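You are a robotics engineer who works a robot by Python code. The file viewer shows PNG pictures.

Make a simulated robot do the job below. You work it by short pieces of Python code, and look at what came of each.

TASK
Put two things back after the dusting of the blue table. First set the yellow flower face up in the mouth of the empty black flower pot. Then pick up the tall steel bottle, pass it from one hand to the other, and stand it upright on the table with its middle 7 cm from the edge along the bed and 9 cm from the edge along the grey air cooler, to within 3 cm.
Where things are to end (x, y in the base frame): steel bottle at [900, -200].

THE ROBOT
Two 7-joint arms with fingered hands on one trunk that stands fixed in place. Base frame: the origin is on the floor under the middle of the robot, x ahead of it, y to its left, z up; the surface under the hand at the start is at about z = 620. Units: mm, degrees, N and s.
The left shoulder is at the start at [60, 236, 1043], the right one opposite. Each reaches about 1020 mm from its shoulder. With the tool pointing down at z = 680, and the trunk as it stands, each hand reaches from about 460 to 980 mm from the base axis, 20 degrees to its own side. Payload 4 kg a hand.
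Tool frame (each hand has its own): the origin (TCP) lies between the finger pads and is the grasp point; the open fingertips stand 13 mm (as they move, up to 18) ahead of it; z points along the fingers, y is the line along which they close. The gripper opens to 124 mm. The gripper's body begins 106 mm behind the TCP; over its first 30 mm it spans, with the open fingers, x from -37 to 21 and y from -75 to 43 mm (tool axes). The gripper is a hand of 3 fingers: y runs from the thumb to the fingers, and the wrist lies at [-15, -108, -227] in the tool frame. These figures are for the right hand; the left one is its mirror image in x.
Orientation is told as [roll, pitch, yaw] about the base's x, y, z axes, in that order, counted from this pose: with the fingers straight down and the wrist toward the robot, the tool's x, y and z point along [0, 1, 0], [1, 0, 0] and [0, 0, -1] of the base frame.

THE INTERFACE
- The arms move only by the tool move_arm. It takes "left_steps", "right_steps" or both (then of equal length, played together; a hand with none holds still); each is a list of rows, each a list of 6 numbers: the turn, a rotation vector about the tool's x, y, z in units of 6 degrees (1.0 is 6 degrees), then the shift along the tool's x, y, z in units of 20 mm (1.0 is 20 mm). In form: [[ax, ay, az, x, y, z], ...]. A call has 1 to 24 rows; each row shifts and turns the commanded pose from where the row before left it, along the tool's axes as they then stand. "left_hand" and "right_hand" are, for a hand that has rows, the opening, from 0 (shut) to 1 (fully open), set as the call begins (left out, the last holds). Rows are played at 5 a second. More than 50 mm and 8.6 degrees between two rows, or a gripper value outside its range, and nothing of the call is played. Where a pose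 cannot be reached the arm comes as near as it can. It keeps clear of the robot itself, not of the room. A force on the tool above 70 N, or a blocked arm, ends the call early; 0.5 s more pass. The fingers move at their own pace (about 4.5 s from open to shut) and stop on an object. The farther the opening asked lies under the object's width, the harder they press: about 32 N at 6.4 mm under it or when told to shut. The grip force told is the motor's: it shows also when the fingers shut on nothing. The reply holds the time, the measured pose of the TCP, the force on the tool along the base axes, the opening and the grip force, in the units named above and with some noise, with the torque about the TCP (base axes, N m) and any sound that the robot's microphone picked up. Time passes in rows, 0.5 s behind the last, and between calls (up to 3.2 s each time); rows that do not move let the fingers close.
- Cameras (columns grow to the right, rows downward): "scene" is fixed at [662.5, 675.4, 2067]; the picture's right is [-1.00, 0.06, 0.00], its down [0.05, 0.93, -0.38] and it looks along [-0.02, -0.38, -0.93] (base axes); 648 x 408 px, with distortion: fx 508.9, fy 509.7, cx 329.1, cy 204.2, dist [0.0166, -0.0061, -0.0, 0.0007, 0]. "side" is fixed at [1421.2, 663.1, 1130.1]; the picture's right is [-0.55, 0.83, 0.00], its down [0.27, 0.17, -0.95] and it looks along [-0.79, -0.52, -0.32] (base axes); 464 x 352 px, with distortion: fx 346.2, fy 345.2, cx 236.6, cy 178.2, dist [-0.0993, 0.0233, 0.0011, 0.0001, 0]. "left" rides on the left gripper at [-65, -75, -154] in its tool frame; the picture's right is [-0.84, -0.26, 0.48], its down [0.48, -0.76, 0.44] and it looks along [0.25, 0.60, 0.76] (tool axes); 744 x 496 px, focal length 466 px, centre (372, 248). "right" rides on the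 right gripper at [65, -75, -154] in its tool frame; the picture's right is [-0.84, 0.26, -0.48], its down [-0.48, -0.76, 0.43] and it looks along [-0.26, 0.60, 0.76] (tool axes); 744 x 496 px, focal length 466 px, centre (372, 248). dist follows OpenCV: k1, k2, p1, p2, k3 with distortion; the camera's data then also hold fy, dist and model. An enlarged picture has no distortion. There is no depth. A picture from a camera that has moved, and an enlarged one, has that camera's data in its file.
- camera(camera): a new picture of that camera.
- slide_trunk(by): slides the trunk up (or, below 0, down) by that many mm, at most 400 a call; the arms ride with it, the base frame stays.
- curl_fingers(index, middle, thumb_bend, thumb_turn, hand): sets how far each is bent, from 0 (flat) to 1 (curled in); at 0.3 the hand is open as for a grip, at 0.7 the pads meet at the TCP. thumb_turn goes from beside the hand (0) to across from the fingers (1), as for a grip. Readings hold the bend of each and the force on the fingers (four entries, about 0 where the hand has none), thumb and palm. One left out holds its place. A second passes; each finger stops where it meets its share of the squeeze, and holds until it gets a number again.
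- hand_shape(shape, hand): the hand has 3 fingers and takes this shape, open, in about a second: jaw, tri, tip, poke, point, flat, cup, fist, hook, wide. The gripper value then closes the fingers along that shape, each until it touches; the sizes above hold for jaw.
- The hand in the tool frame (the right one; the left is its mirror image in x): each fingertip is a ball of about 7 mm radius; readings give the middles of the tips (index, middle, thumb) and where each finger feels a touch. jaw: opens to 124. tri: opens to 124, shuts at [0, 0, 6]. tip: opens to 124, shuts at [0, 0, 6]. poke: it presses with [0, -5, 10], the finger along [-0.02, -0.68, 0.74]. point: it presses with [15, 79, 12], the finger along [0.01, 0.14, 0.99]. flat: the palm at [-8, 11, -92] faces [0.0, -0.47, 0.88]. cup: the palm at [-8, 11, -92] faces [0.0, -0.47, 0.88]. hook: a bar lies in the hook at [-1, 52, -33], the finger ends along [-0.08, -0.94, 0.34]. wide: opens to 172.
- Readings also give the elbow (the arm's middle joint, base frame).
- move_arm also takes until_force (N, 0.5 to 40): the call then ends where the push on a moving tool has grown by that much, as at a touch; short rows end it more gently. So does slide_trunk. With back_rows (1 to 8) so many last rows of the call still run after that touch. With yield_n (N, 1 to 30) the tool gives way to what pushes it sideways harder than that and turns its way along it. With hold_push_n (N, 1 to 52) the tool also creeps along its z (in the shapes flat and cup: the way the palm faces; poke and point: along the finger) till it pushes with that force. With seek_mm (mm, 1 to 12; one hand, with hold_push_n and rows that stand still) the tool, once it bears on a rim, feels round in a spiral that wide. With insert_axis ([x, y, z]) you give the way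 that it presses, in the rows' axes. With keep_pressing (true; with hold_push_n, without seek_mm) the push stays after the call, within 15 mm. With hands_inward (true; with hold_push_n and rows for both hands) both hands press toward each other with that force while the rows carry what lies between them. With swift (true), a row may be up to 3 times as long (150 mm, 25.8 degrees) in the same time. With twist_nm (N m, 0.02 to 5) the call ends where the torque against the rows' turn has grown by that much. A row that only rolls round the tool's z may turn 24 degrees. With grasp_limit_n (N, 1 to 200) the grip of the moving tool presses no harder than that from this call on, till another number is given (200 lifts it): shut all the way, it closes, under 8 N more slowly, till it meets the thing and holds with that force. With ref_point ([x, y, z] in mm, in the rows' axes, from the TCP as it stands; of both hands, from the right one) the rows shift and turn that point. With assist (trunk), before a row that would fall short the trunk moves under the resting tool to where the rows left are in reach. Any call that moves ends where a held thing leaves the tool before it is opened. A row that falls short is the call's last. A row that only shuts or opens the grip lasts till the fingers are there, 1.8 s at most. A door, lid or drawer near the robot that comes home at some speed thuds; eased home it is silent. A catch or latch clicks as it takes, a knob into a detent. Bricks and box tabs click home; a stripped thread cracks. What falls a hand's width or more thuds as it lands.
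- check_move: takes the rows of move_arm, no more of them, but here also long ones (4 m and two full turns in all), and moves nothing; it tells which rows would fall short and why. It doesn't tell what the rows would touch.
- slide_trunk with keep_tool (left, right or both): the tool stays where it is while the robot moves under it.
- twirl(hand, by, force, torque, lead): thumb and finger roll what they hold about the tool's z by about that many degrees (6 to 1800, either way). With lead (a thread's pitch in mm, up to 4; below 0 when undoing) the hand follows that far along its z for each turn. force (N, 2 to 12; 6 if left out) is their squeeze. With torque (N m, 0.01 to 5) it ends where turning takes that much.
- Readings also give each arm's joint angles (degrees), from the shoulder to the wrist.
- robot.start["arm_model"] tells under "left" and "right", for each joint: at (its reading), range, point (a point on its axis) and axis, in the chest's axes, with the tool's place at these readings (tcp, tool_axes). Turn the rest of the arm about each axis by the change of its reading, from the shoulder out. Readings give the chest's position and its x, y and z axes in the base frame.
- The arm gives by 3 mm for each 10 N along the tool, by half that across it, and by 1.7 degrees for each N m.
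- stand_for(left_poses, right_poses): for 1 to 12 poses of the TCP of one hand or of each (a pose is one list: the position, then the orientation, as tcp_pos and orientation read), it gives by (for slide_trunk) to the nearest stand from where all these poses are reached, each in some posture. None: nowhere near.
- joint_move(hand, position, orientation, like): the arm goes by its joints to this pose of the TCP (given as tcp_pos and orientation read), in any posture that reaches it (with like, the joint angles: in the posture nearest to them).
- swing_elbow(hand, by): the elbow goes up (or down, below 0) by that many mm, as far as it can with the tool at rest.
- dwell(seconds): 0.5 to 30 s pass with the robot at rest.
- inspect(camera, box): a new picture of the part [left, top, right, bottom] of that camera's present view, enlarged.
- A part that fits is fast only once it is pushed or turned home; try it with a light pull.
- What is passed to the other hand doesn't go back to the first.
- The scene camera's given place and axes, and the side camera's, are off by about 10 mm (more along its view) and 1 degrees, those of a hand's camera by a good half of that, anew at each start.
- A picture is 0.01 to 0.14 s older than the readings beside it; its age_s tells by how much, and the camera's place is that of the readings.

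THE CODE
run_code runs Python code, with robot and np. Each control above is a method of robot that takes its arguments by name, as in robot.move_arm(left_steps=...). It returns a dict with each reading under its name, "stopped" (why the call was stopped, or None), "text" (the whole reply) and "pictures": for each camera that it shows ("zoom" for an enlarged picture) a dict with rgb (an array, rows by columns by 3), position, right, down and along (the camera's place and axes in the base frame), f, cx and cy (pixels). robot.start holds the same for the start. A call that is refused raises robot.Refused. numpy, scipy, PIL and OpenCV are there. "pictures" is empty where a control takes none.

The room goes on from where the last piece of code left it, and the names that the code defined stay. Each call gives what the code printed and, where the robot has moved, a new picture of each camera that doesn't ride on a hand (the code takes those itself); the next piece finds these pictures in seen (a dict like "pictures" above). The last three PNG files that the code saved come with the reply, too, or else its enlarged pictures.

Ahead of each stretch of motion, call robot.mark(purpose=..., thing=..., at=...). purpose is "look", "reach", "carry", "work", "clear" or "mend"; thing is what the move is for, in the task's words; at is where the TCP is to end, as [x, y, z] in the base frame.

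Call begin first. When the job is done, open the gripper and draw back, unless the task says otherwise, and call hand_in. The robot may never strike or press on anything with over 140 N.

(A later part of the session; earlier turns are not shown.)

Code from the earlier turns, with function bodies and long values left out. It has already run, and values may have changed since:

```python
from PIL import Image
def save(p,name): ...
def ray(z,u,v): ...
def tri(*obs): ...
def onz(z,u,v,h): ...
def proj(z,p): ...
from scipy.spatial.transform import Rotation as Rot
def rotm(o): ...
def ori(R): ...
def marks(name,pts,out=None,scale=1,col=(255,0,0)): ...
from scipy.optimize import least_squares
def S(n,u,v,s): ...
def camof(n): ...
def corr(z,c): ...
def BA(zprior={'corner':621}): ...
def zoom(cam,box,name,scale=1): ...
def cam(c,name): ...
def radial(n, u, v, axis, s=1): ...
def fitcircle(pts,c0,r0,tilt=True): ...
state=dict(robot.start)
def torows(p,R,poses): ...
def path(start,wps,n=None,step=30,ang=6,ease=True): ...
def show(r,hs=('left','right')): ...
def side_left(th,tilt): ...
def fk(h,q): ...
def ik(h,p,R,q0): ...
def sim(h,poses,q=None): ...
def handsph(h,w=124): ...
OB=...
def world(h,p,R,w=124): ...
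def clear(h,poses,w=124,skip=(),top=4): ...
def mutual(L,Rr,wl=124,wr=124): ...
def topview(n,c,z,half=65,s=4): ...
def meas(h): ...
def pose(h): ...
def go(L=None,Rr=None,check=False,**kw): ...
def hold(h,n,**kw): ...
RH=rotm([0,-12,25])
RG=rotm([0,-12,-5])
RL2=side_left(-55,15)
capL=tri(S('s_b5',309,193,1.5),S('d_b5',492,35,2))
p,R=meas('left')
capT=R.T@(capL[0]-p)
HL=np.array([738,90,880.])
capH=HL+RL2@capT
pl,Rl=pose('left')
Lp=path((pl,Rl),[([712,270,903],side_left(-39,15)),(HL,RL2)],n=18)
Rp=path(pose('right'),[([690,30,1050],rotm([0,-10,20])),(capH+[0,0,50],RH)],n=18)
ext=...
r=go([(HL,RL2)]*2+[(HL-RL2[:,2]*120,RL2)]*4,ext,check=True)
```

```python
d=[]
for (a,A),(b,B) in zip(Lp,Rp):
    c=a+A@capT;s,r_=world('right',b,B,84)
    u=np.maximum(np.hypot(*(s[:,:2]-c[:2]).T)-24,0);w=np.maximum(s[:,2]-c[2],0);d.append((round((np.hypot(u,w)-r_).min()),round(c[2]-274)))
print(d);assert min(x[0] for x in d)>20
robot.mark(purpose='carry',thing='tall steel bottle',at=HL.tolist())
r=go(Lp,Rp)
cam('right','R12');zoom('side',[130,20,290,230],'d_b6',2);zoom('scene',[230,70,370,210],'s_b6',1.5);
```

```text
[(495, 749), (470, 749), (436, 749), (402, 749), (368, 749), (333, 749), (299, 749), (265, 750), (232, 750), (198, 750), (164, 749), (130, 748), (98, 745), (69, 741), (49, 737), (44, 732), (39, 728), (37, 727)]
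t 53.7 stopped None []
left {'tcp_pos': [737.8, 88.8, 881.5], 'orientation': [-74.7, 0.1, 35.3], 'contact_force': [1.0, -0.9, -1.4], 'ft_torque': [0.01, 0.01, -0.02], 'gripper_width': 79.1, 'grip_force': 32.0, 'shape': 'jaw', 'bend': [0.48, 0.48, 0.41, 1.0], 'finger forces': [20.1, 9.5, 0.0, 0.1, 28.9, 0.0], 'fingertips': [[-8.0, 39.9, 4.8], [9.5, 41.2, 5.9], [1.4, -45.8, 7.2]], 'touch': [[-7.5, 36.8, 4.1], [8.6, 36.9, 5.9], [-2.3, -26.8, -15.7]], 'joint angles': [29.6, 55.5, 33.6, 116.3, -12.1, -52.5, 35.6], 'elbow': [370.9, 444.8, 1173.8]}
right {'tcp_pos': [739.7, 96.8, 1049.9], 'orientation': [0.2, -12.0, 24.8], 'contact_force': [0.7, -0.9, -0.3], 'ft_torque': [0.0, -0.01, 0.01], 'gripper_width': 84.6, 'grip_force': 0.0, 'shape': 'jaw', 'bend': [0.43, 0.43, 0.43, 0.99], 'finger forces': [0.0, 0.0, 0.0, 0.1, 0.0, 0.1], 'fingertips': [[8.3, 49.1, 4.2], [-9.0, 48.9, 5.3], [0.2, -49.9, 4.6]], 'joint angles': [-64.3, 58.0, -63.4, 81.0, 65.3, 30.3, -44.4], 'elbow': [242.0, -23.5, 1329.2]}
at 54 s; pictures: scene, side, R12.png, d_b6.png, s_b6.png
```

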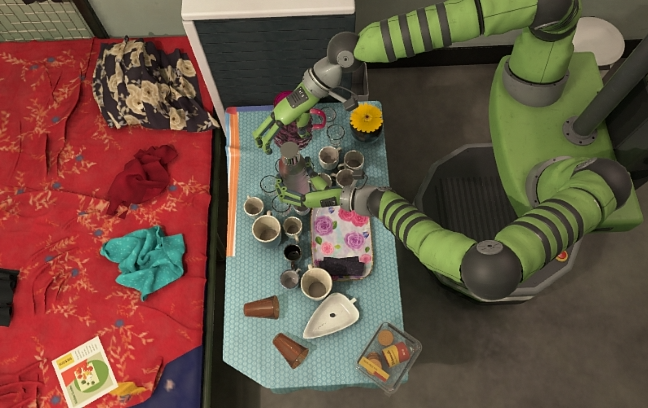

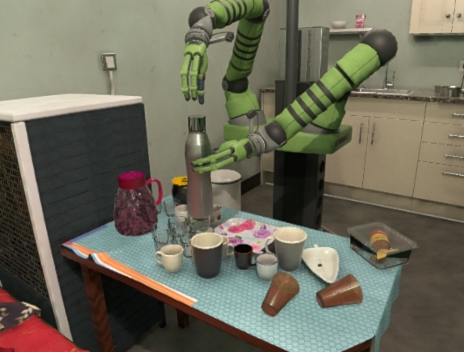

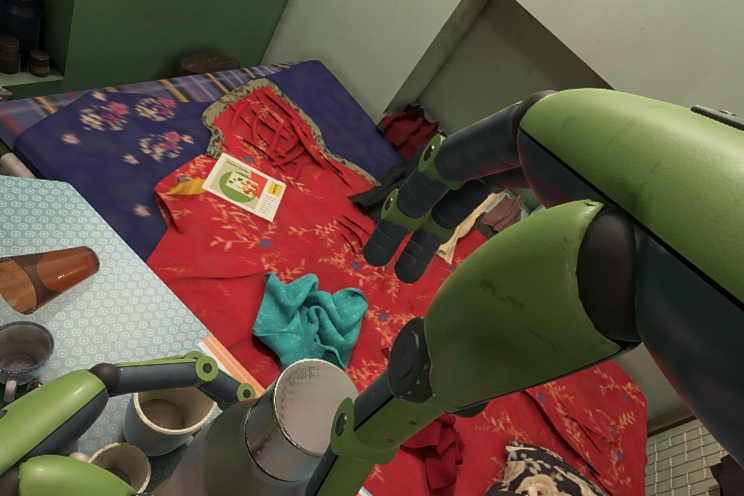

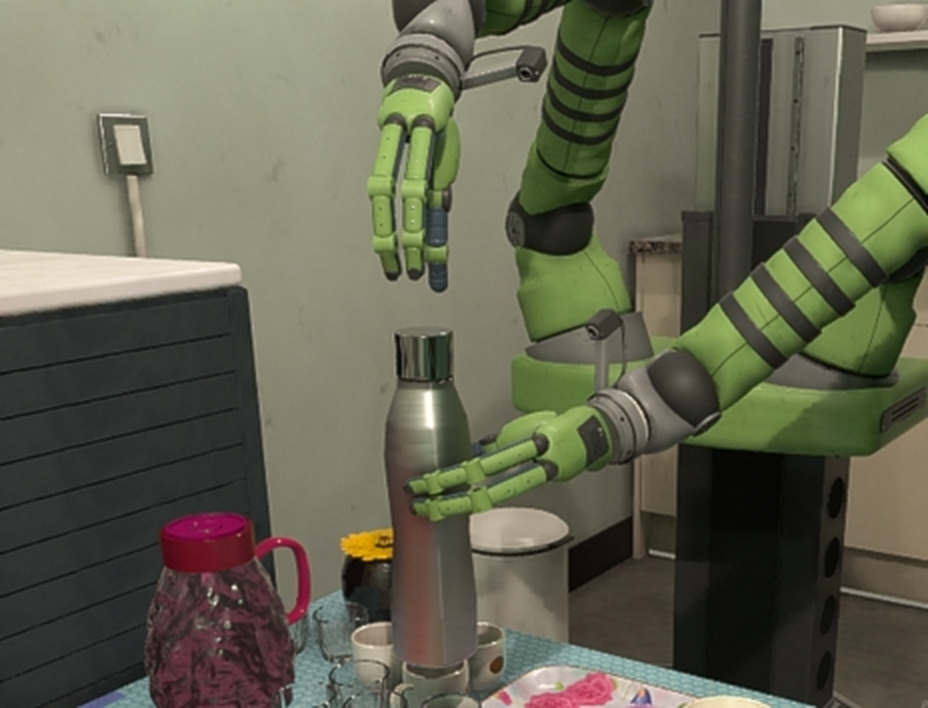

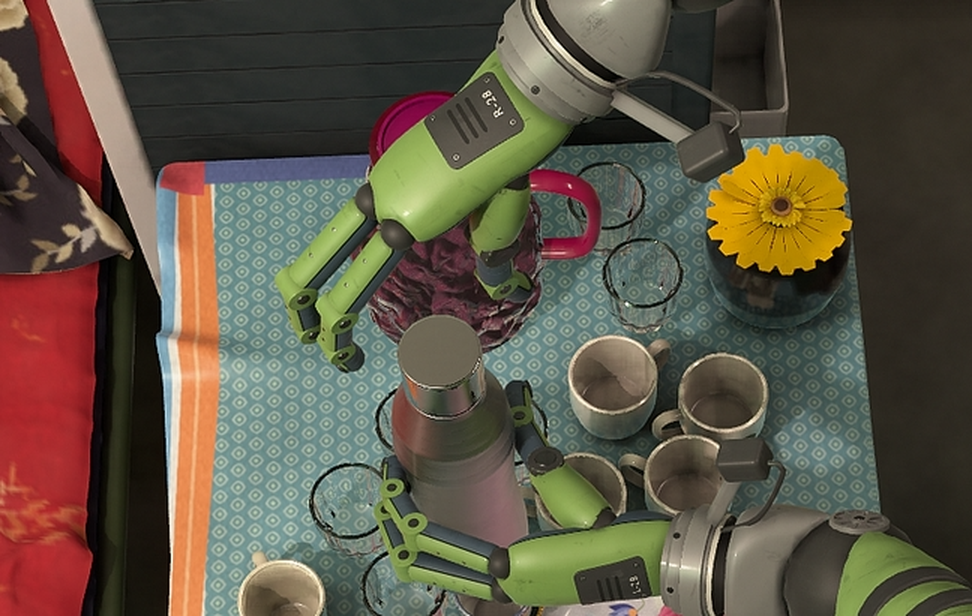

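```python
c1=tri(S('s_b6',440,351,1.5),S('d_b6',424,331,2));print(c1)
c2=tri(S('s_b6',440,351,1.5),S('d_b6',424,331,2),('R12',319,407));print(c2)
p,R=meas('left');print(p+R@capT)
p,R=meas('right');T=[p+R@np.array(t) for t in state['right_fingertips']];print(proj('s_b6',T)*1.5,proj('d_b6',T)*2)
cap=c2[0]
assert np.linalg.norm(cap-capH)<8
GR=cap+[-1,0,-18]
robot.mark(purpose='reach',thing='tall steel bottle',at=GR.tolist())
r=go(Rr=path(pose('right'),[(GR,RH)],n=6))
cam('left','L7');zoom('side',[150,70,260,190],'d_b7',2);zoom('scene',[240,100,348,180],'s_b7',1.5);
```

```text
(array([ 738.8,   93.4, 1003.7]), [0.7, 0.7])
(array([ 739.1,   93.4, 1004. ]), [1.0, 0.4, 0.6])
[ 738.34835198   95.42568947 1002.04173364]
[[349.01154817 358.69961876]
 [334.94893922 333.1360797 ]
 [515.31283875 289.74247179]] [[417.7848534  268.51990441]
 [394.55107696 270.11449378]
 [440.19968731 283.5879852 ]]
t 55.4 stopped None []
right {'tcp_pos': [738.8, 92.0, 985.1], 'orientation': [0.2, -12.0, 24.8], 'contact_force': [-1.0, 0.1, 0.5], 'ft_torque': [0.02, 0.01, -0.02], 'gripper_width': 84.6, 'grip_force': 0.0, 'shape': 'jaw', 'bend': [0.43, 0.43, 0.43, 0.99], 'finger forces': [0.0, 0.1, 0.0, 0.0, 0.0, 0.0], 'fingertips': [[8.3, 49.1, 4.2], [-9.0, 48.9, 5.3], [0.2, -49.9, 4.6]], 'joint angles': [-60.7, 58.1, -55.8, 86.3, 74.5, 22.4, -57.0], 'elbow': [258.2, -30.3, 1320.6]}
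at 55 s; pictures: scene, side, L7.png, d_b7.png, s_b7.png
```

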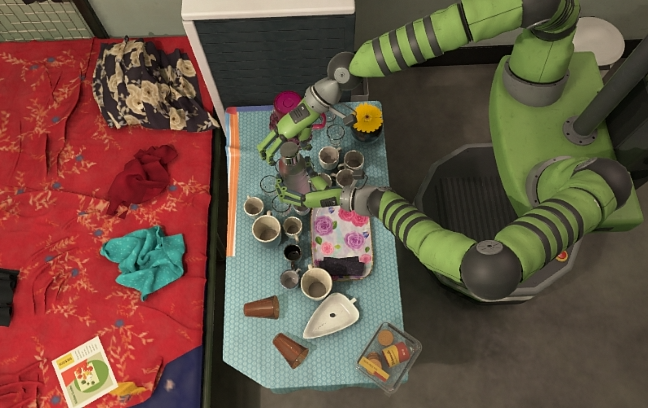

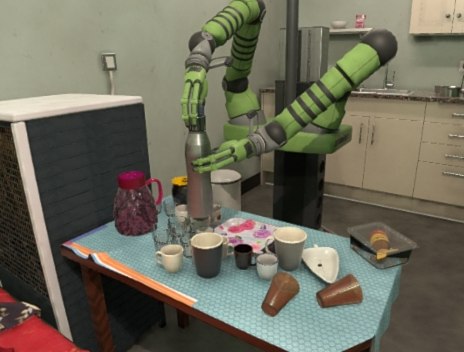

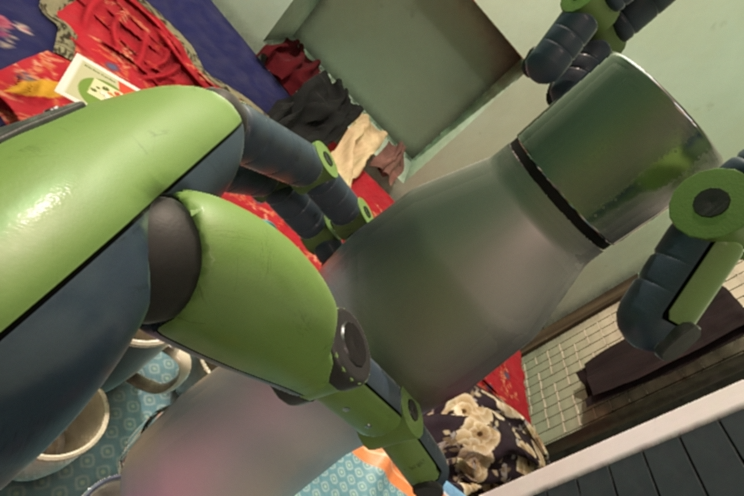

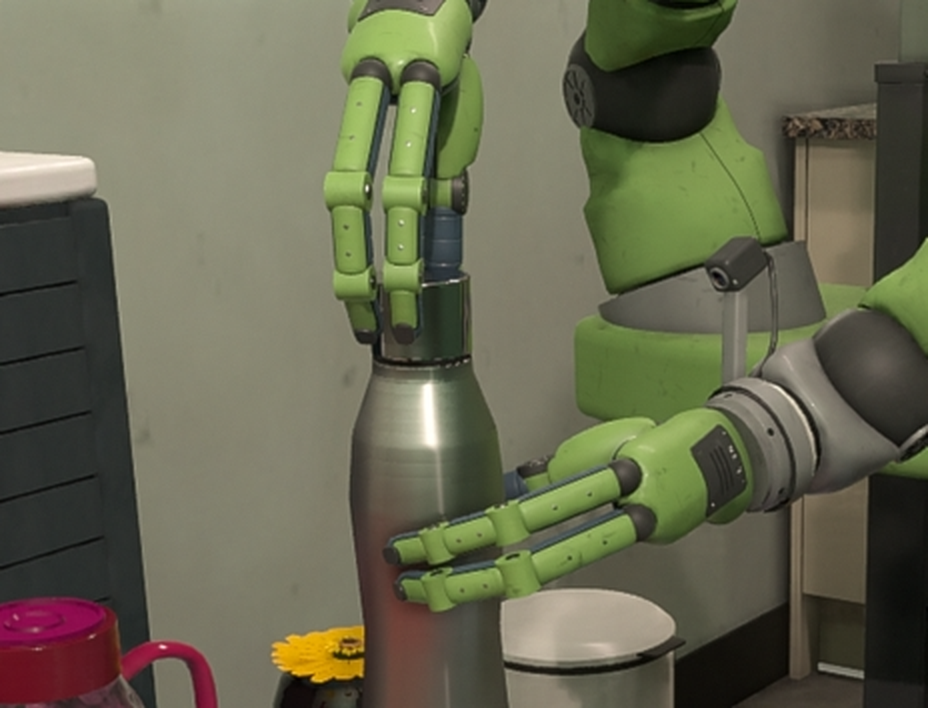

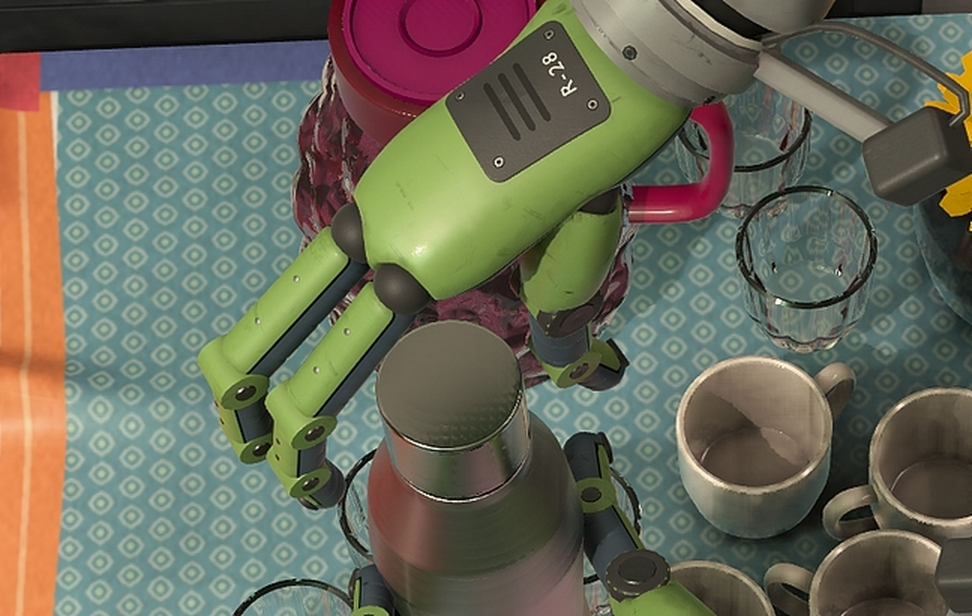

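```python
r=hold('right',8,right_hand=0.0,grasp_limit_n=200);show(r,['left'])
cam('left','L8');zoom('side',[150,70,260,190],'d_b8',2);zoom('scene',[240,100,348,180],'s_b8',1.5);
```

```text
t 59.7 stopped None []
right {'tcp_pos': [739.3, 92.1, 985.1], 'orientation': [0.1, -12.6, 24.5], 'contact_force': [-0.5, -0.9, 0.3], 'mean force': [0.36, 0.07, -0.04], 'ft_torque': [0.07, -0.37, -0.14], 'gripper_width': 47.6, 'grip_force': 32.2, 'shape': 'jaw', 'bend': [0.56, 0.57, 0.41, 1.0], 'finger forces': [21.7, 12.2, 0.0, 0.1, 34.8, 0.0], 'fingertips': [[9.4, 28.0, 5.0], [-9.3, 28.3, 6.2], [0.0, -29.7, 10.4]], 'touch': [[8.4, 24.2, 4.1], [-7.3, 23.6, 5.0], [1.8, -15.1, -15.6]], 'joint angles': [-60.6, 57.7, -55.2, 86.7, 75.3, 21.3, -58.1], 'elbow': [259.3, -32.1, 1324.7]}
t 59.7 stopped None []
left {'tcp_pos': [737.4, 88.6, 881.3], 'orientation': [-74.9, 0.0, 35.0], 'contact_force': [0.3, -1.6, -1.2], 'mean force': [-0.25, -0.34, -1.63], 'ft_torque': [-0.07, 0.4, 0.11], 'gripper_width': 78.5, 'grip_force': 32.1, 'shape': 'jaw', 'bend': [0.48, 0.48, 0.41, 0.99], 'finger forces': [19.9, 9.1, 0.1, 0.0, 27.5, 0.0], 'fingertips': [[-8.2, 40.8, 5.6], [9.5, 41.2, 5.9], [0.2, -44.2, 7.7]], 'touch': [[-8.3, 37.0, 4.3], [8.7, 37.3, 5.9], [-2.6, -26.9, -15.7]], 'joint angles': [29.7, 55.7, 33.6, 116.2, -12.6, -52.7, 35.7], 'elbow': [369.5, 448.6, 1174.3]}
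at 60 s; pictures: scene, side, L8.png, d_b8.png, s_b8.png
```

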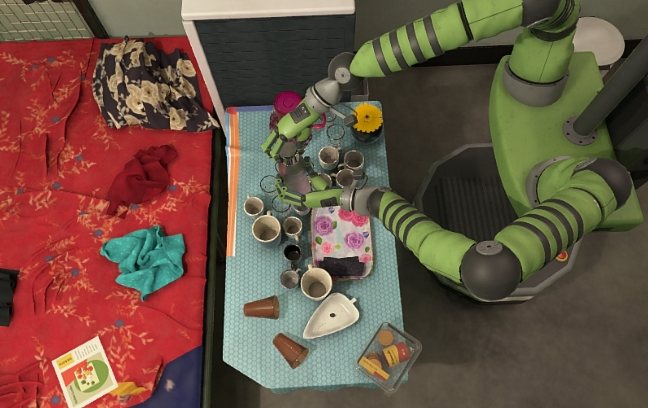

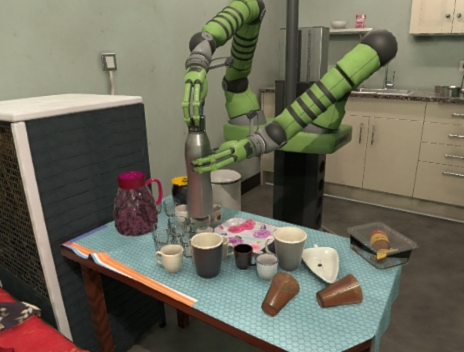

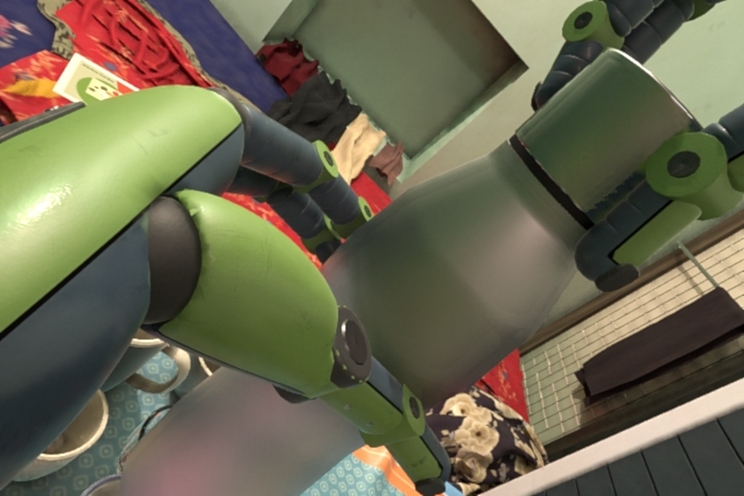

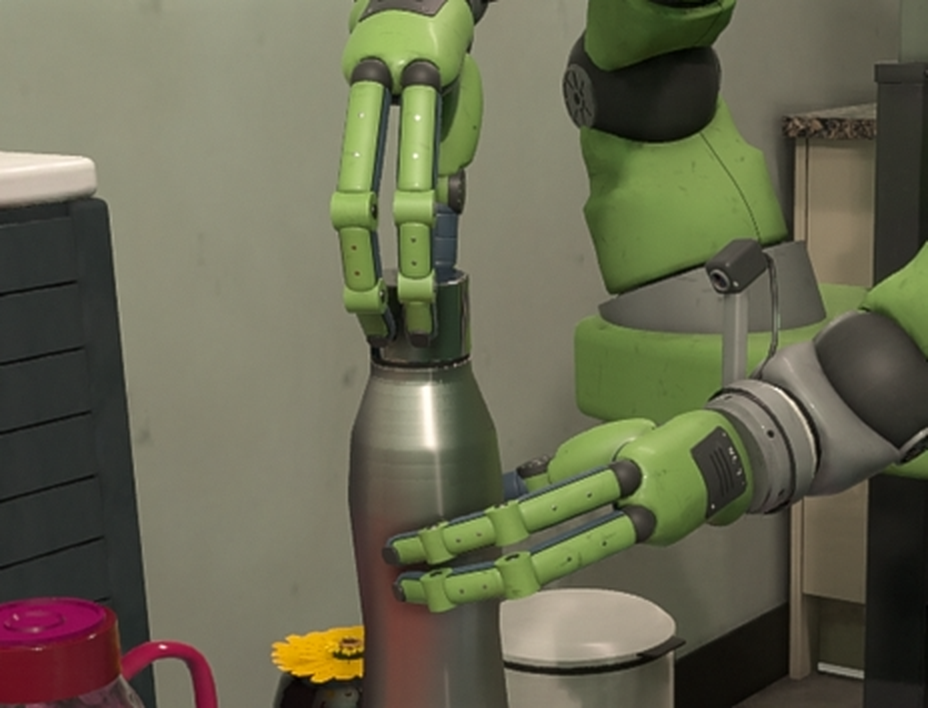

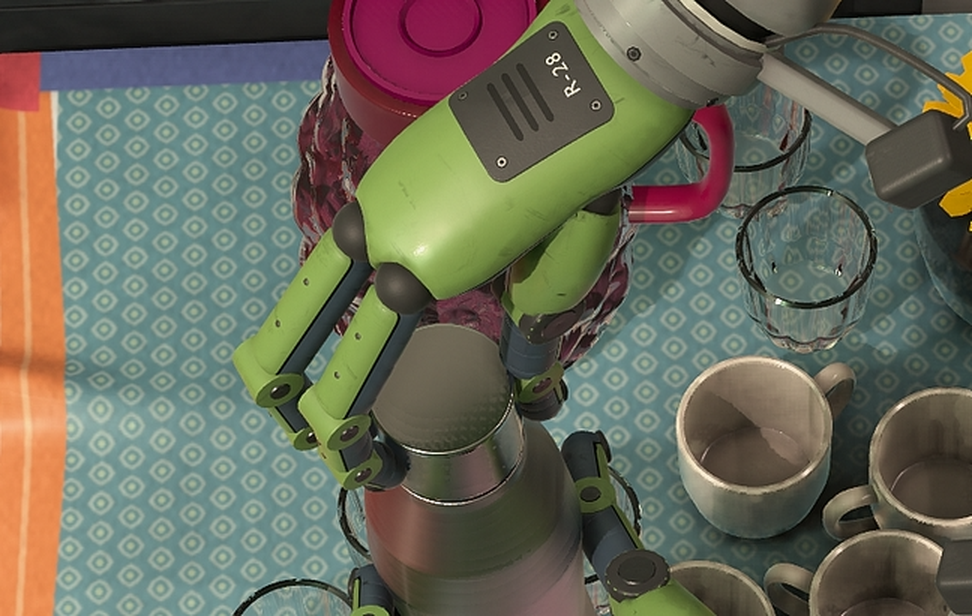

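```python
backL=HL-RL2[:,2]*150
robot.mark(purpose='clear',thing='tall steel bottle',at=backL.round().tolist())
r=hold('left',6,left_hand=1.0);show(r,['right'])
cam('left','L9');zoom('side',[130,70,270,240],'d_b9',2);zoom('scene',[235,115,355,220],'s_b9',1.5);
```

```text
t 62.4 stopped None []
left {'tcp_pos': [738.0, 89.3, 881.9], 'orientation': [-74.9, 0.1, 35.0], 'contact_force': [0.2, 0.1, -0.1], 'mean force': [-0.43, -0.31, -0.2], 'ft_torque': [-0.05, -0.01, 0.01], 'gripper_width': 118.6, 'grip_force': 0.1, 'shape': 'jaw', 'bend': [0.3, 0.3, 0.24, 0.98], 'finger forces': [0.0, 0.0, 0.0, 0.0, 0.1, 0.0], 'fingertips': [[-8.4, 68.8, 5.0], [9.3, 68.7, 5.2], [-0.9, -69.5, 2.3]], 'joint angles': [29.8, 55.7, 33.6, 116.2, -12.6, -52.5, 35.8], 'elbow': [370.0, 447.0, 1176.0]}
t 62.4 stopped None []
right {'tcp_pos': [738.4, 91.3, 983.3], 'orientation': [0.2, -12.0, 24.7], 'contact_force': [0.5, 0.1, -0.1], 'mean force': [0.65, 0.3, 0.1], 'ft_torque': [0.0, 0.0, -0.01], 'gripper_width': 45.3, 'grip_force': 31.8, 'shape': 'jaw', 'bend': [0.56, 0.56, 0.52, 1.0], 'finger forces': [22.3, 11.2, 0.0, 0.0, 33.1, 0.0], 'fingertips': [[8.5, 28.2, 5.7], [-9.3, 28.3, 6.2], [0.9, -29.7, 9.3]], 'touch': [[7.7, 24.9, 4.8], [-5.6, 24.0, 4.9], [2.1, -14.4, -16.0]], 'joint angles': [-60.7, 57.9, -55.6, 86.5, 74.6, 22.2, -57.3], 'elbow': [262.0, -32.0, 1322.2]}
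at 62 s; pictures: scene, side, L9.png, d_b9.png, s_b9.png
```

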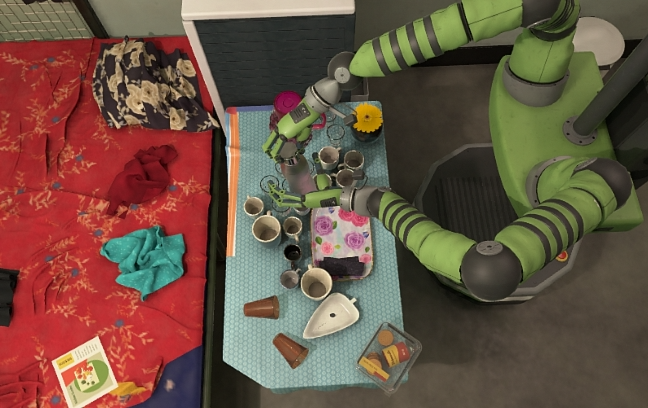

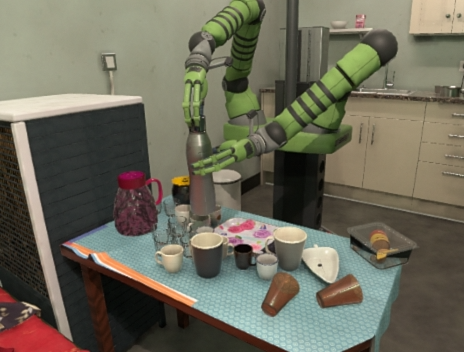

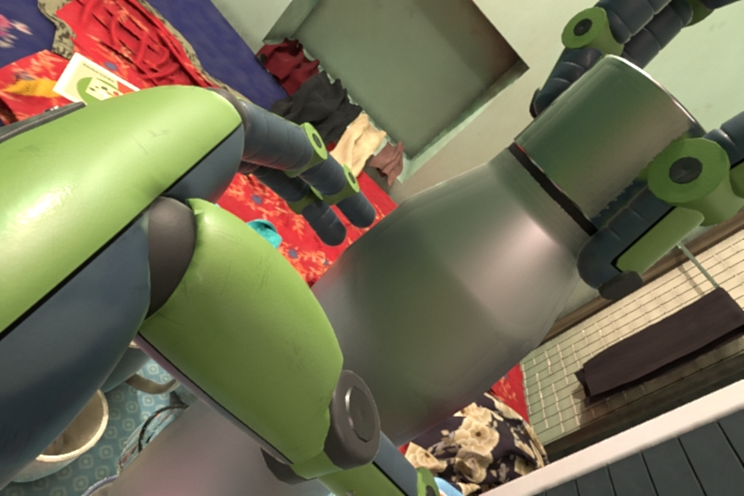

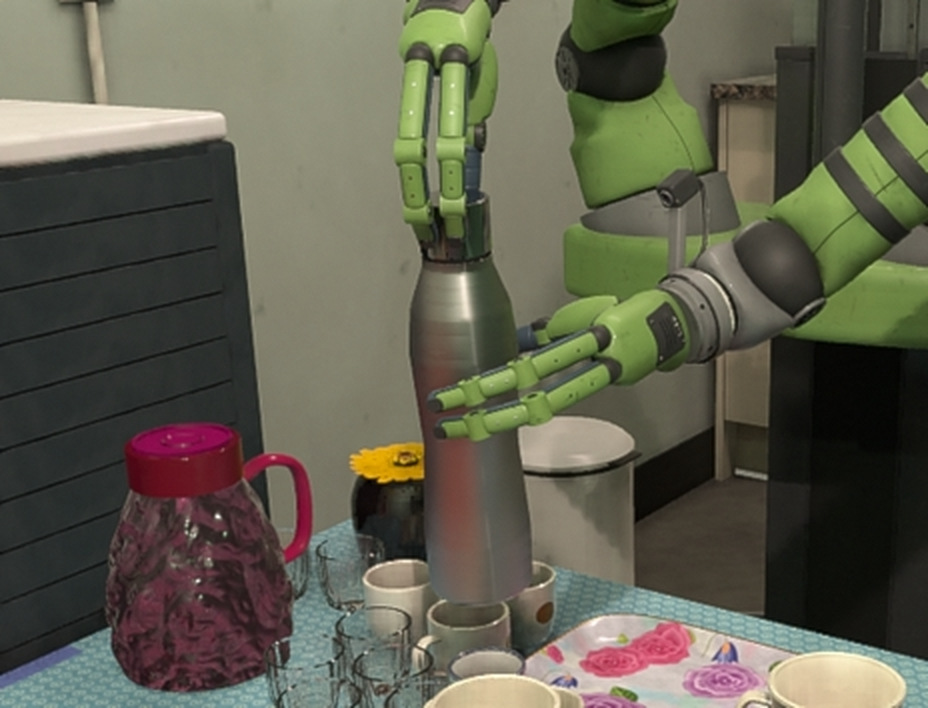

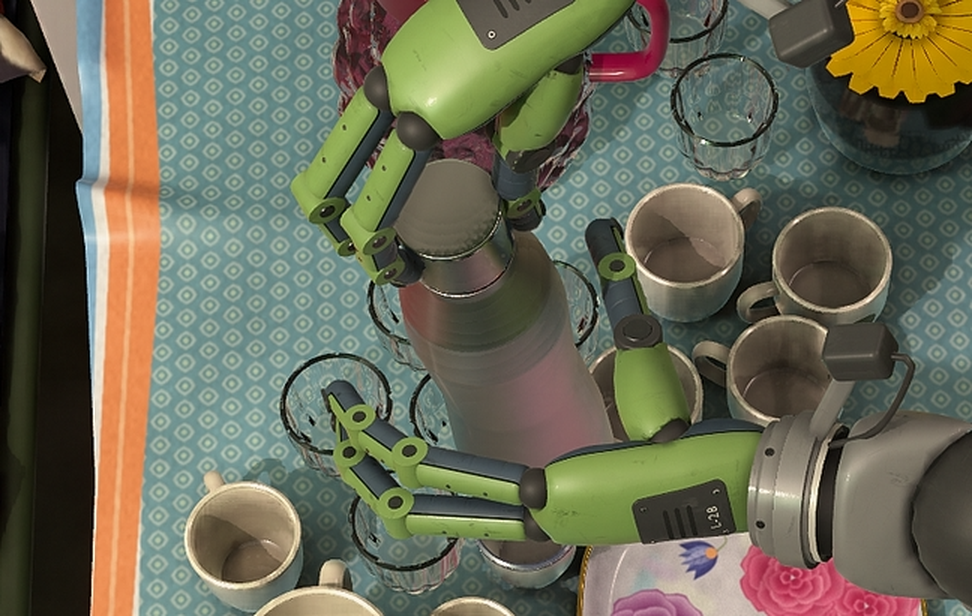

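```python
prof=np.array([[0,22.5],[39,22.5],[46,23.5],[68,31.3],[96,34.9],[124,34.6],[156,32.5],[191,33.5],[229,36],[258,36.3],[274,34]])
def fitbottle(edges,tops,c0):
    def res(x):
        a=np.array([x[3],x[4],-1.]);a/=np.linalg.norm(a);o=[]
        for e in edges:
            p,d=ray(*e);A=np.array([d,-a]).T;t,s=np.linalg.lstsq(A,x[:3]-p,rcond=None)[0]
            o.append(np.linalg.norm(p+t*d-x[:3]-s*a)-np.interp(s,*prof.T))
        for e in tops:
            p,d=ray(*e);o+=list(np.cross(x[:3]-p,d))
        o+=list((x[:3]-c0)/5)
        return o
    s=least_squares(res,np.r_[c0,0,0]);a=np.array([s.x[3],s.x[4],-1.]);a/=np.linalg.norm(a)
    print(s.x[:3].round(1),a.round(3),'tilt',np.degrees(np.arccos(-a[2])).round(1),'base',(s.x[:3]+274*a).round(1),np.round(s.fun,1));return s.x[:3],a
ed=[S('d_b9',u,v,2) for u,v in [(488,205),(491,250),(422,258),(409,325),(515,320),(426,555),(532,550),(424,480),(523,475)]]+[S('s_b9',u,v,1.5) for u,v in [(403,325),(563,290),(607,420),(455,450)]]
top,a=fitbottle(ed,[S('s_b9',446,208,1.5),S('d_b9',453,197,2)],np.array([740,94,1002.]))
p,R=meas('right');topT=R.T@(top-p);aT=R.T@a;print(topT,aT)
```

```text
[ 742.5   94.6 1003.6] [-0.086 -0.036 -0.996] tilt 5.3 base [719.   84.7 730.8] [-0.9 -0.9 -0.5  0.9  1.   0.3  0.2 -0.2 -0.3  1.   0.5  0.4  0.1  0.9
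  0.7 -0.3 -0.2  0.3 -0.3  0.5  0.1  0.3]
[  1.32566642   9.17794972 -18.77379731] [-2.69472079e-04 -2.97889651e-01  9.54600274e-01]
at 62 s; pictures: none, as the robot has not moved
```

```python
RG=rotm([0,-17.3,-5]);GG=np.array([900,-200,894.])-RG@topT;print(GG,RG@aT)
pr,Rr_=pose('right');pl,Rl=pose('left')
Rp=[(pr,Rr_)]*3+path((pr,Rr_),[([865,-5,985],rotm([0,-17.3,8])),([900,-115,955],rotm([0,-17.3,-1])),(GG+[0,0,30],RG)],n=20)
Lp=path((pl,Rl),[(HL-RL2[:,2]*70,RL2),([660,260,925],side_left(-48,15))],n=11);Lp+=[Lp[-1]]*(len(Rp)-len(Lp))
OB.pop('bottle',0);OB.pop('cap',0)
clear('right',Rp,46);clear('left',Lp);mutual(Lp,Rp,124,46);sim('right',Rp);sim('left',Lp)
out=[]
for (p,R),(q,Q) in zip(Rp,Lp):
    t=p+R@topT;ax_=R@aT;b=t+274*ax_;ds={}
    for n,(x,y,rad,zt) in OB.items():
        u=np.hypot(b[0]-x,b[1]-y)-rad-37;w=b[2]-zt;ds[n]=np.hypot(u,w) if u>0 and w>0 else max(u,w)
    s,r_=world('left',q,Q);v=s-t;dl=(np.linalg.norm(np.cross(v,ax_),axis=1)-r_-35).min()
    n=min(ds,key=ds.get);out.append((n,round(ds[n]),round(dl)))
print(out)
r=go(Lp,Rp,check=True)
assert 'every row is in reach' in r['text'] and min(o[1] for o in out)>30 and min(o[2] for o in out)>0
robot.mark(purpose='carry',thing='tall steel bottle',at=GG.round(1).tolist())
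r=go(Lp,Rp)
cam('right','R13');zoom('side',[20,100,200,280],'d_b10',2);zoom('scene',[185,30,335,160],'s_b10',1.5);
```

```text
[ 896.71667001 -201.04347609  873.34622263] [-5.60659641e-04 -2.21450056e-04 -9.99999818e-01]
right [('cooler', (57, 22)), ('jugtop', (101, 22)), ('jug', (156, 22)), ('jughandle', (197, 22))]
left [('bigB', (151, 0)), ('bigW', (185, 3)), ('g5', (189, 0)), ('cupC', (190, 0))]
mutual [78, 82, 83, 90, 110, 142, 177, 200, 215, 231, 245, 255, 267, 280, 292, 304, 315, 324, 334, 343, 353, 360, 363]
right [-32.  65. -55.  72.  84.  12. -58.] err 0.0 elbow [ 392. -125. 1238.] wrist [ 726. -201. 1088.]
left [ 51.  38.  36. 130. -24. -51.  47.] err 0.0 elbow [ 250.  522. 1249.] wrist [431. 354. 969.]
[('g4', 57, 18), ('g4', 57, 25), ('g4', 57, 33), ('g4', 57, 45), ('bigB', 53, 68), ('bigB', 48, 103), ('bigB', 50, 142), ('cupA', 54, 183), ('cupA', 54, 225), ('cupA', 55, 259), ('g3', 56, 283), ('g3', 55, 300), ('g3', 53, 319), ('g3', 56, 338), ('g3', 65, 357), ('jug', 58, 375), ('jug', 52, 392), ('jug', 45, 406), ('jug', 41, 419), ('jug', 39, 433), ('jug', 38, 447), ('jug', 38, 457), ('jug', 39, 461)]
every row is in reach
left fingertips at the last pose, as now bent (base frame): [[715.0, 301.0, 934.0], [712.0, 304.0, 918.0], [610.0, 211.0, 928.0]]
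right fingertips at the last pose, as now bent (base frame): [[927.0, -195.0, 905.0], [925.0, -213.0, 905.0], [872.0, -199.0, 885.0]]
t 67.6 stopped None []
left {'tcp_pos': [658.9, 260.0, 927.0], 'orientation': [-74.8, 0.1, 42.3], 'contact_force': [0.6, -0.2, -0.5], 'ft_torque': [-0.01, -0.02, -0.03], 'gripper_width': 118.6, 'grip_force': 0.0, 'shape': 'jaw', 'bend': [0.3, 0.3, 0.24, 0.98], 'finger forces': [0.0, 0.0, 0.0, 0.0, 0.0, 0.0], 'fingertips': [[-8.4, 68.8, 5.0], [9.3, 68.7, 5.2], [-0.9, -69.5, 2.3]], 'joint angles': [51.9, 38.0, 36.9, 131.0, -23.2, -51.1, 46.5], 'elbow': [247.2, 521.3, 1249.1]}
right {'tcp_pos': [896.6, -201.9, 903.0], 'orientation': [0.1, -17.2, -4.9], 'contact_force': [-0.3, 0.1, -0.3], 'ft_torque': [0.0, 0.01, 0.03], 'gripper_width': 42.7, 'grip_force': 31.7, 'shape': 'jaw', 'bend': [0.56, 0.56, 0.53, 1.0], 'finger forces': [21.2, 12.0, 0.0, 0.0, 31.7, 0.0], 'fingertips': [[7.1, 27.8, 6.7], [-8.3, 28.5, 7.2], [-0.8, -30.7, 8.1]], 'touch': [[7.3, 24.8, 5.3], [-8.3, 24.0, 4.9], [0.7, -14.1, -15.3]], 'joint angles': [-32.1, 65.0, -55.2, 72.8, 84.9, 12.0, -58.6], 'elbow': [388.2, -127.3, 1240.1]}
at 68 s; pictures: scene, side, R13.png, d_b10.png, s_b10.png
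```

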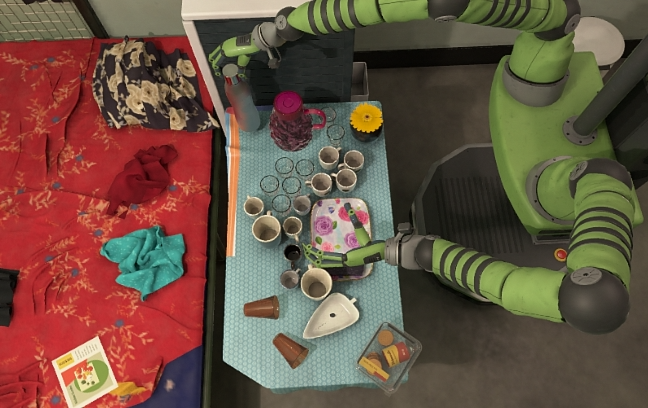

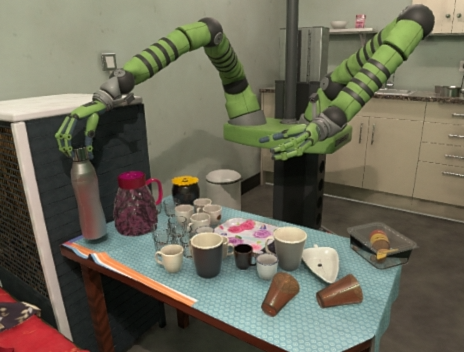

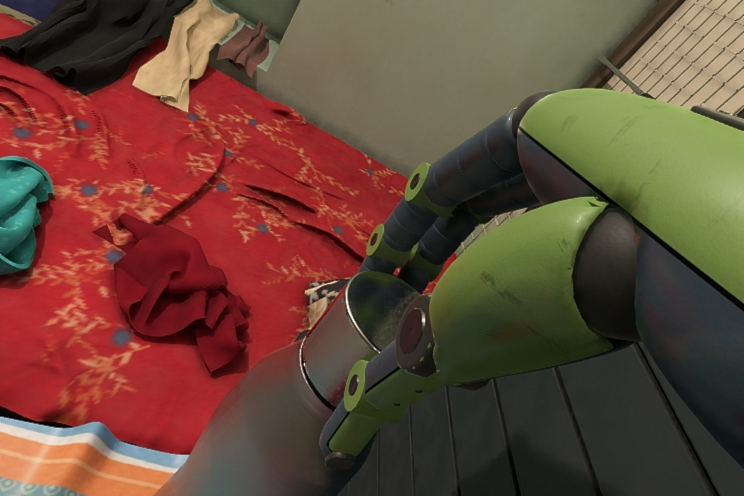

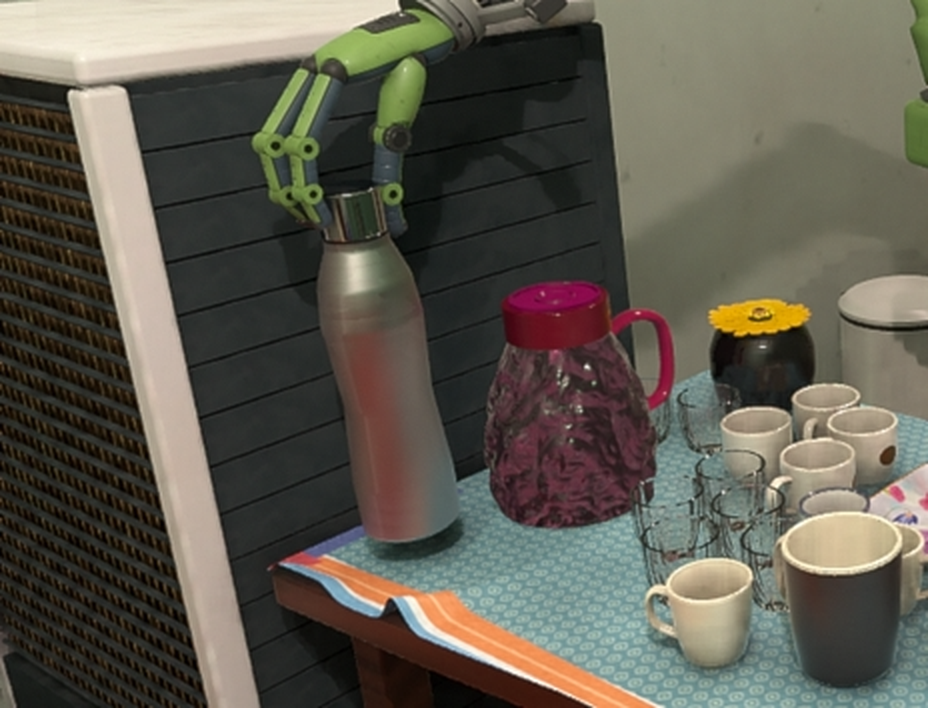

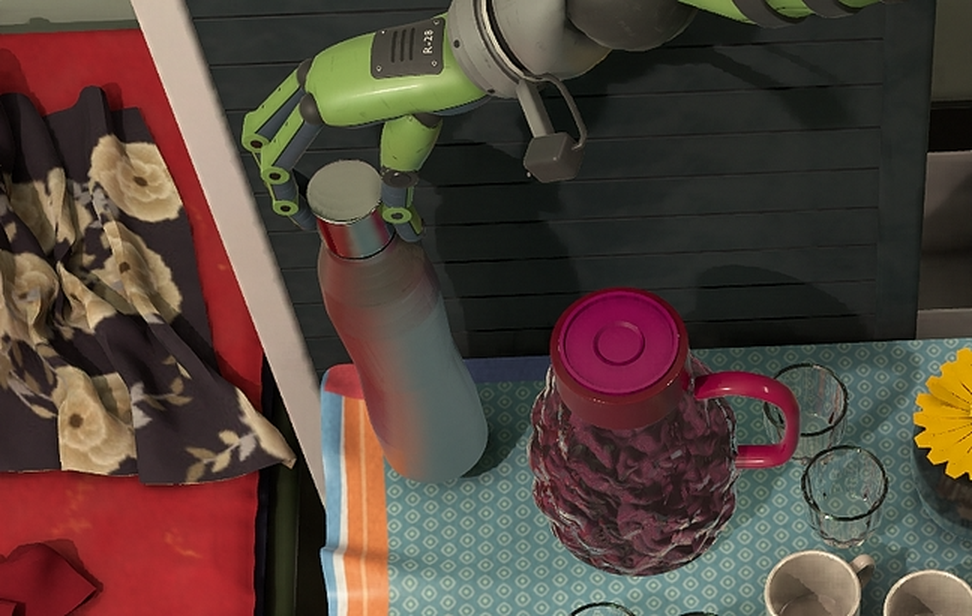

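```python
ed=[S('d_b10',u,v,2) for u,v in [(324,238),(388,232),(318,300),(417,288),(337,385),(430,378),(354,490),(454,475),(361,520),(459,505)]]+[S('s_b10',u,v,1.5) for u,v in [(320,285),(431,262),(372,425),(483,400),(349,357),(455,335)]]
top,a=fitbottle(ed,[S('s_b10',344,190,1.5),S('d_b10',352,192,2)],np.array([900,-200,924.]))
```

```text
[ 901.3 -201.   920.2] [-0.041 -0.014 -0.999] tilt 2.5 base [ 890.  -204.7  646.4] [-1.1 -1.3  0.9  0.8 -0.3 -1.1  0.3 -0.  -0.   0.8  1.6  0.4  1.   1.3
  0.8  0.8 -1.9 -0.6  0.1  1.9 -0.5 -2.5  0.3 -0.2 -0.8]
at 68 s; pictures: none, as the robot has not moved
```

```python
p,R=meas('right');topT=R.T@(top-p);aT=R.T@a
Q=Rot.from_rotvec(np.cross(a,[0,0,-1.])).as_matrix();RG=Q@R;GG=np.array([900,-199.5,894.])-RG@topT;print(ori(RG),GG)
robot.mark(purpose='carry',thing='tall steel bottle',at=GG.round(1).tolist())
ps=path(pose('right'),[(GG+[0,0,8],RG)],n=4,ease=False);ps+=path(ps[-1],[(GG+[0,0,-8],RG)],n=8,ease=False)
r=go(Rr=ps,until_force=4)
zoom('side',[30,115,170,275],'d_b11',2);zoom('scene',[195,45,315,150],'s_b11',1.5);
```

```text
[  1.14796257 -19.48135422  -5.22983228] [ 896.00112612 -200.20135585  876.63496673]
t 70.3 stopped stopped in row 11 (right hand): the force on the tool changed by as much as was asked; the commanded pose now lies on the row's line, as far along as the tool got []
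right {'tcp_pos': [896.5, -202.2, 875.2], 'orientation': [1.1, -19.5, -5.2], 'contact_force': [-0.4, 0.4, 1.5], 'ft_torque': [-0.02, -0.06, -0.02], 'gripper_width': 42.7, 'grip_force': 31.9, 'shape': 'jaw', 'bend': [0.55, 0.56, 0.53, 1.0], 'finger forces': [21.6, 13.0, 0.0, 0.0, 33.1, 0.0], 'fingertips': [[7.1, 27.8, 6.7], [-8.3, 28.5, 7.2], [1.8, -30.9, 9.0]], 'touch': [[8.4, 25.2, 5.8], [-7.8, 24.2, 4.4], [2.2, -13.8, -14.8]], 'joint angles': [-32.6, 68.2, -57.2, 75.3, 115.9, 13.6, -85.6], 'elbow': [397.1, -115.3, 1223.2]}
at 70 s; pictures: scene, side, d_b11.png, s_b11.png
```

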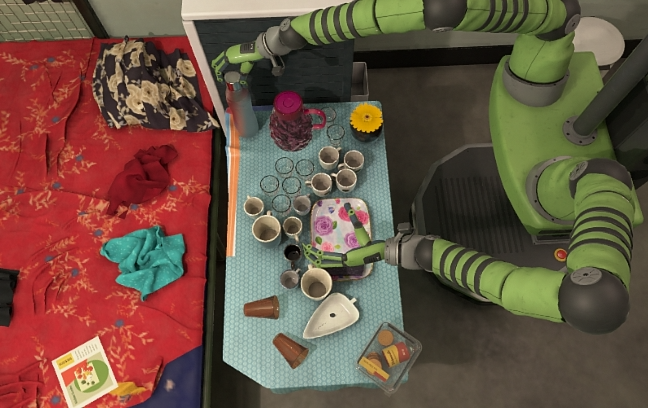

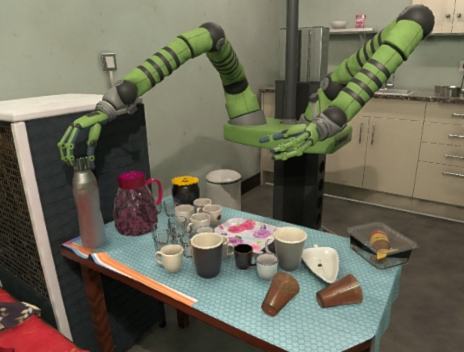

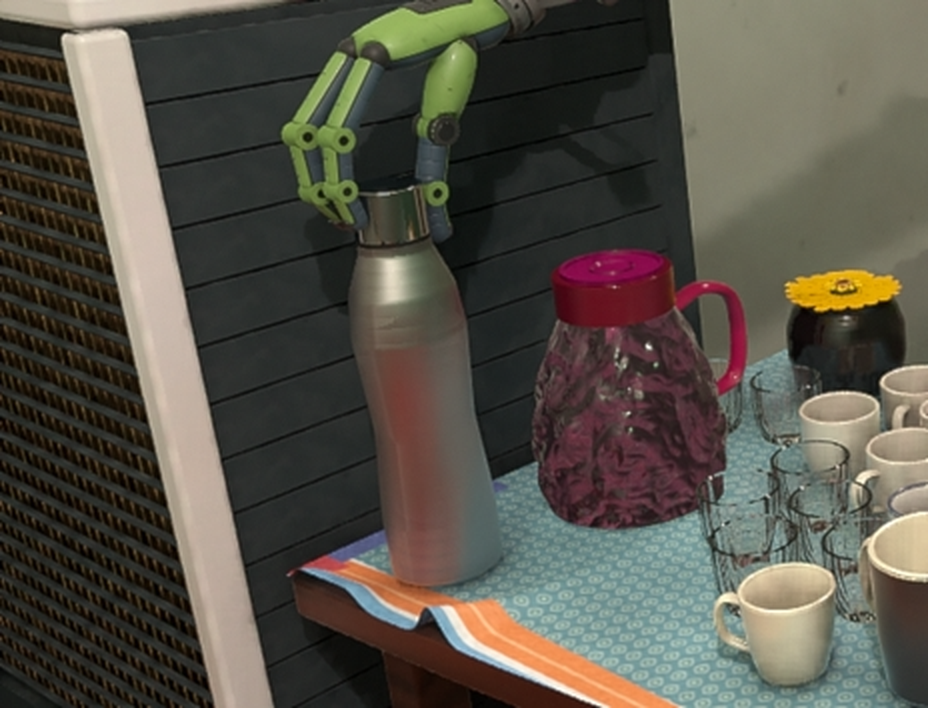

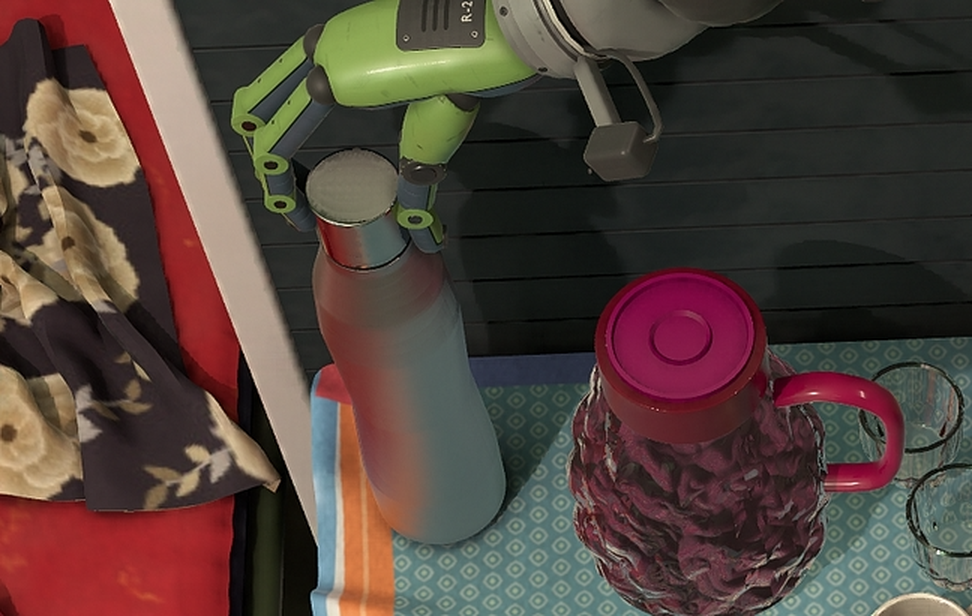

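```python
p,R=pose('right')
ps=[(p,R)]*8+path((p,R),[(p+[-4,2,55],R),([780,-140,985],rotm([0,-12,0]))],n=11)
clear('right',ps,95);r=go(Rr=ps,check=True);assert 'every row is in reach' in r['text']
robot.mark(purpose='clear',thing='tall steel bottle',at=[780,-140,985])
r=go(Rr=ps,right_hand=0.78)
zoom('side',[30,115,220,275],'d_b12',2);zoom('scene',[195,45,395,175],'s_b12',1.5);
r=robot.camera(camera='scene');e=r['pictures']['scene']['rgb'];s0=robot.start['pictures']['scene']['rgb']
Image.fromarray(np.hstack([np.asarray(s0)[60:408,205:440],np.asarray(e)[60:408,205:440]]).astype(np.uint8)).resize((1175,870),Image.LANCZOS).save('cmp.png')
```

```text
right [('cooler', (46, 7)), ('jugtop', (58, 0)), ('jug', (114, 0)), ('jughandle', (158, 0))]
every row is in reach
right fingertips at the last pose, as now bent (base frame): [[809.0, -131.0, 985.0], [809.0, -148.0, 984.0], [752.0, -138.0, 970.0]]
t 75.9 stopped None []
right {'tcp_pos': [779.5, -139.2, 985.1], 'orientation': [0.0, -11.9, 0.1], 'contact_force': [-0.3, 0.1, -0.9], 'ft_torque': [0.02, -0.04, -0.01], 'gripper_width': 96.8, 'grip_force': 0.0, 'shape': 'jaw', 'bend': [0.39, 0.39, 0.37, 0.99], 'finger forces': [0.0, 0.0, 0.0, 0.0, 0.0, 0.0], 'fingertips': [[7.7, 55.9, 5.1], [-9.3, 55.0, 4.9], [0.8, -55.9, 4.1]], 'joint angles': [-52.5, 53.5, -64.6, 92.8, 72.1, 17.4, -50.2], 'elbow': [288.9, -88.3, 1336.0]}
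at 76 s; pictures: scene, side, d_b12.png, s_b12.png, cmp.png
```

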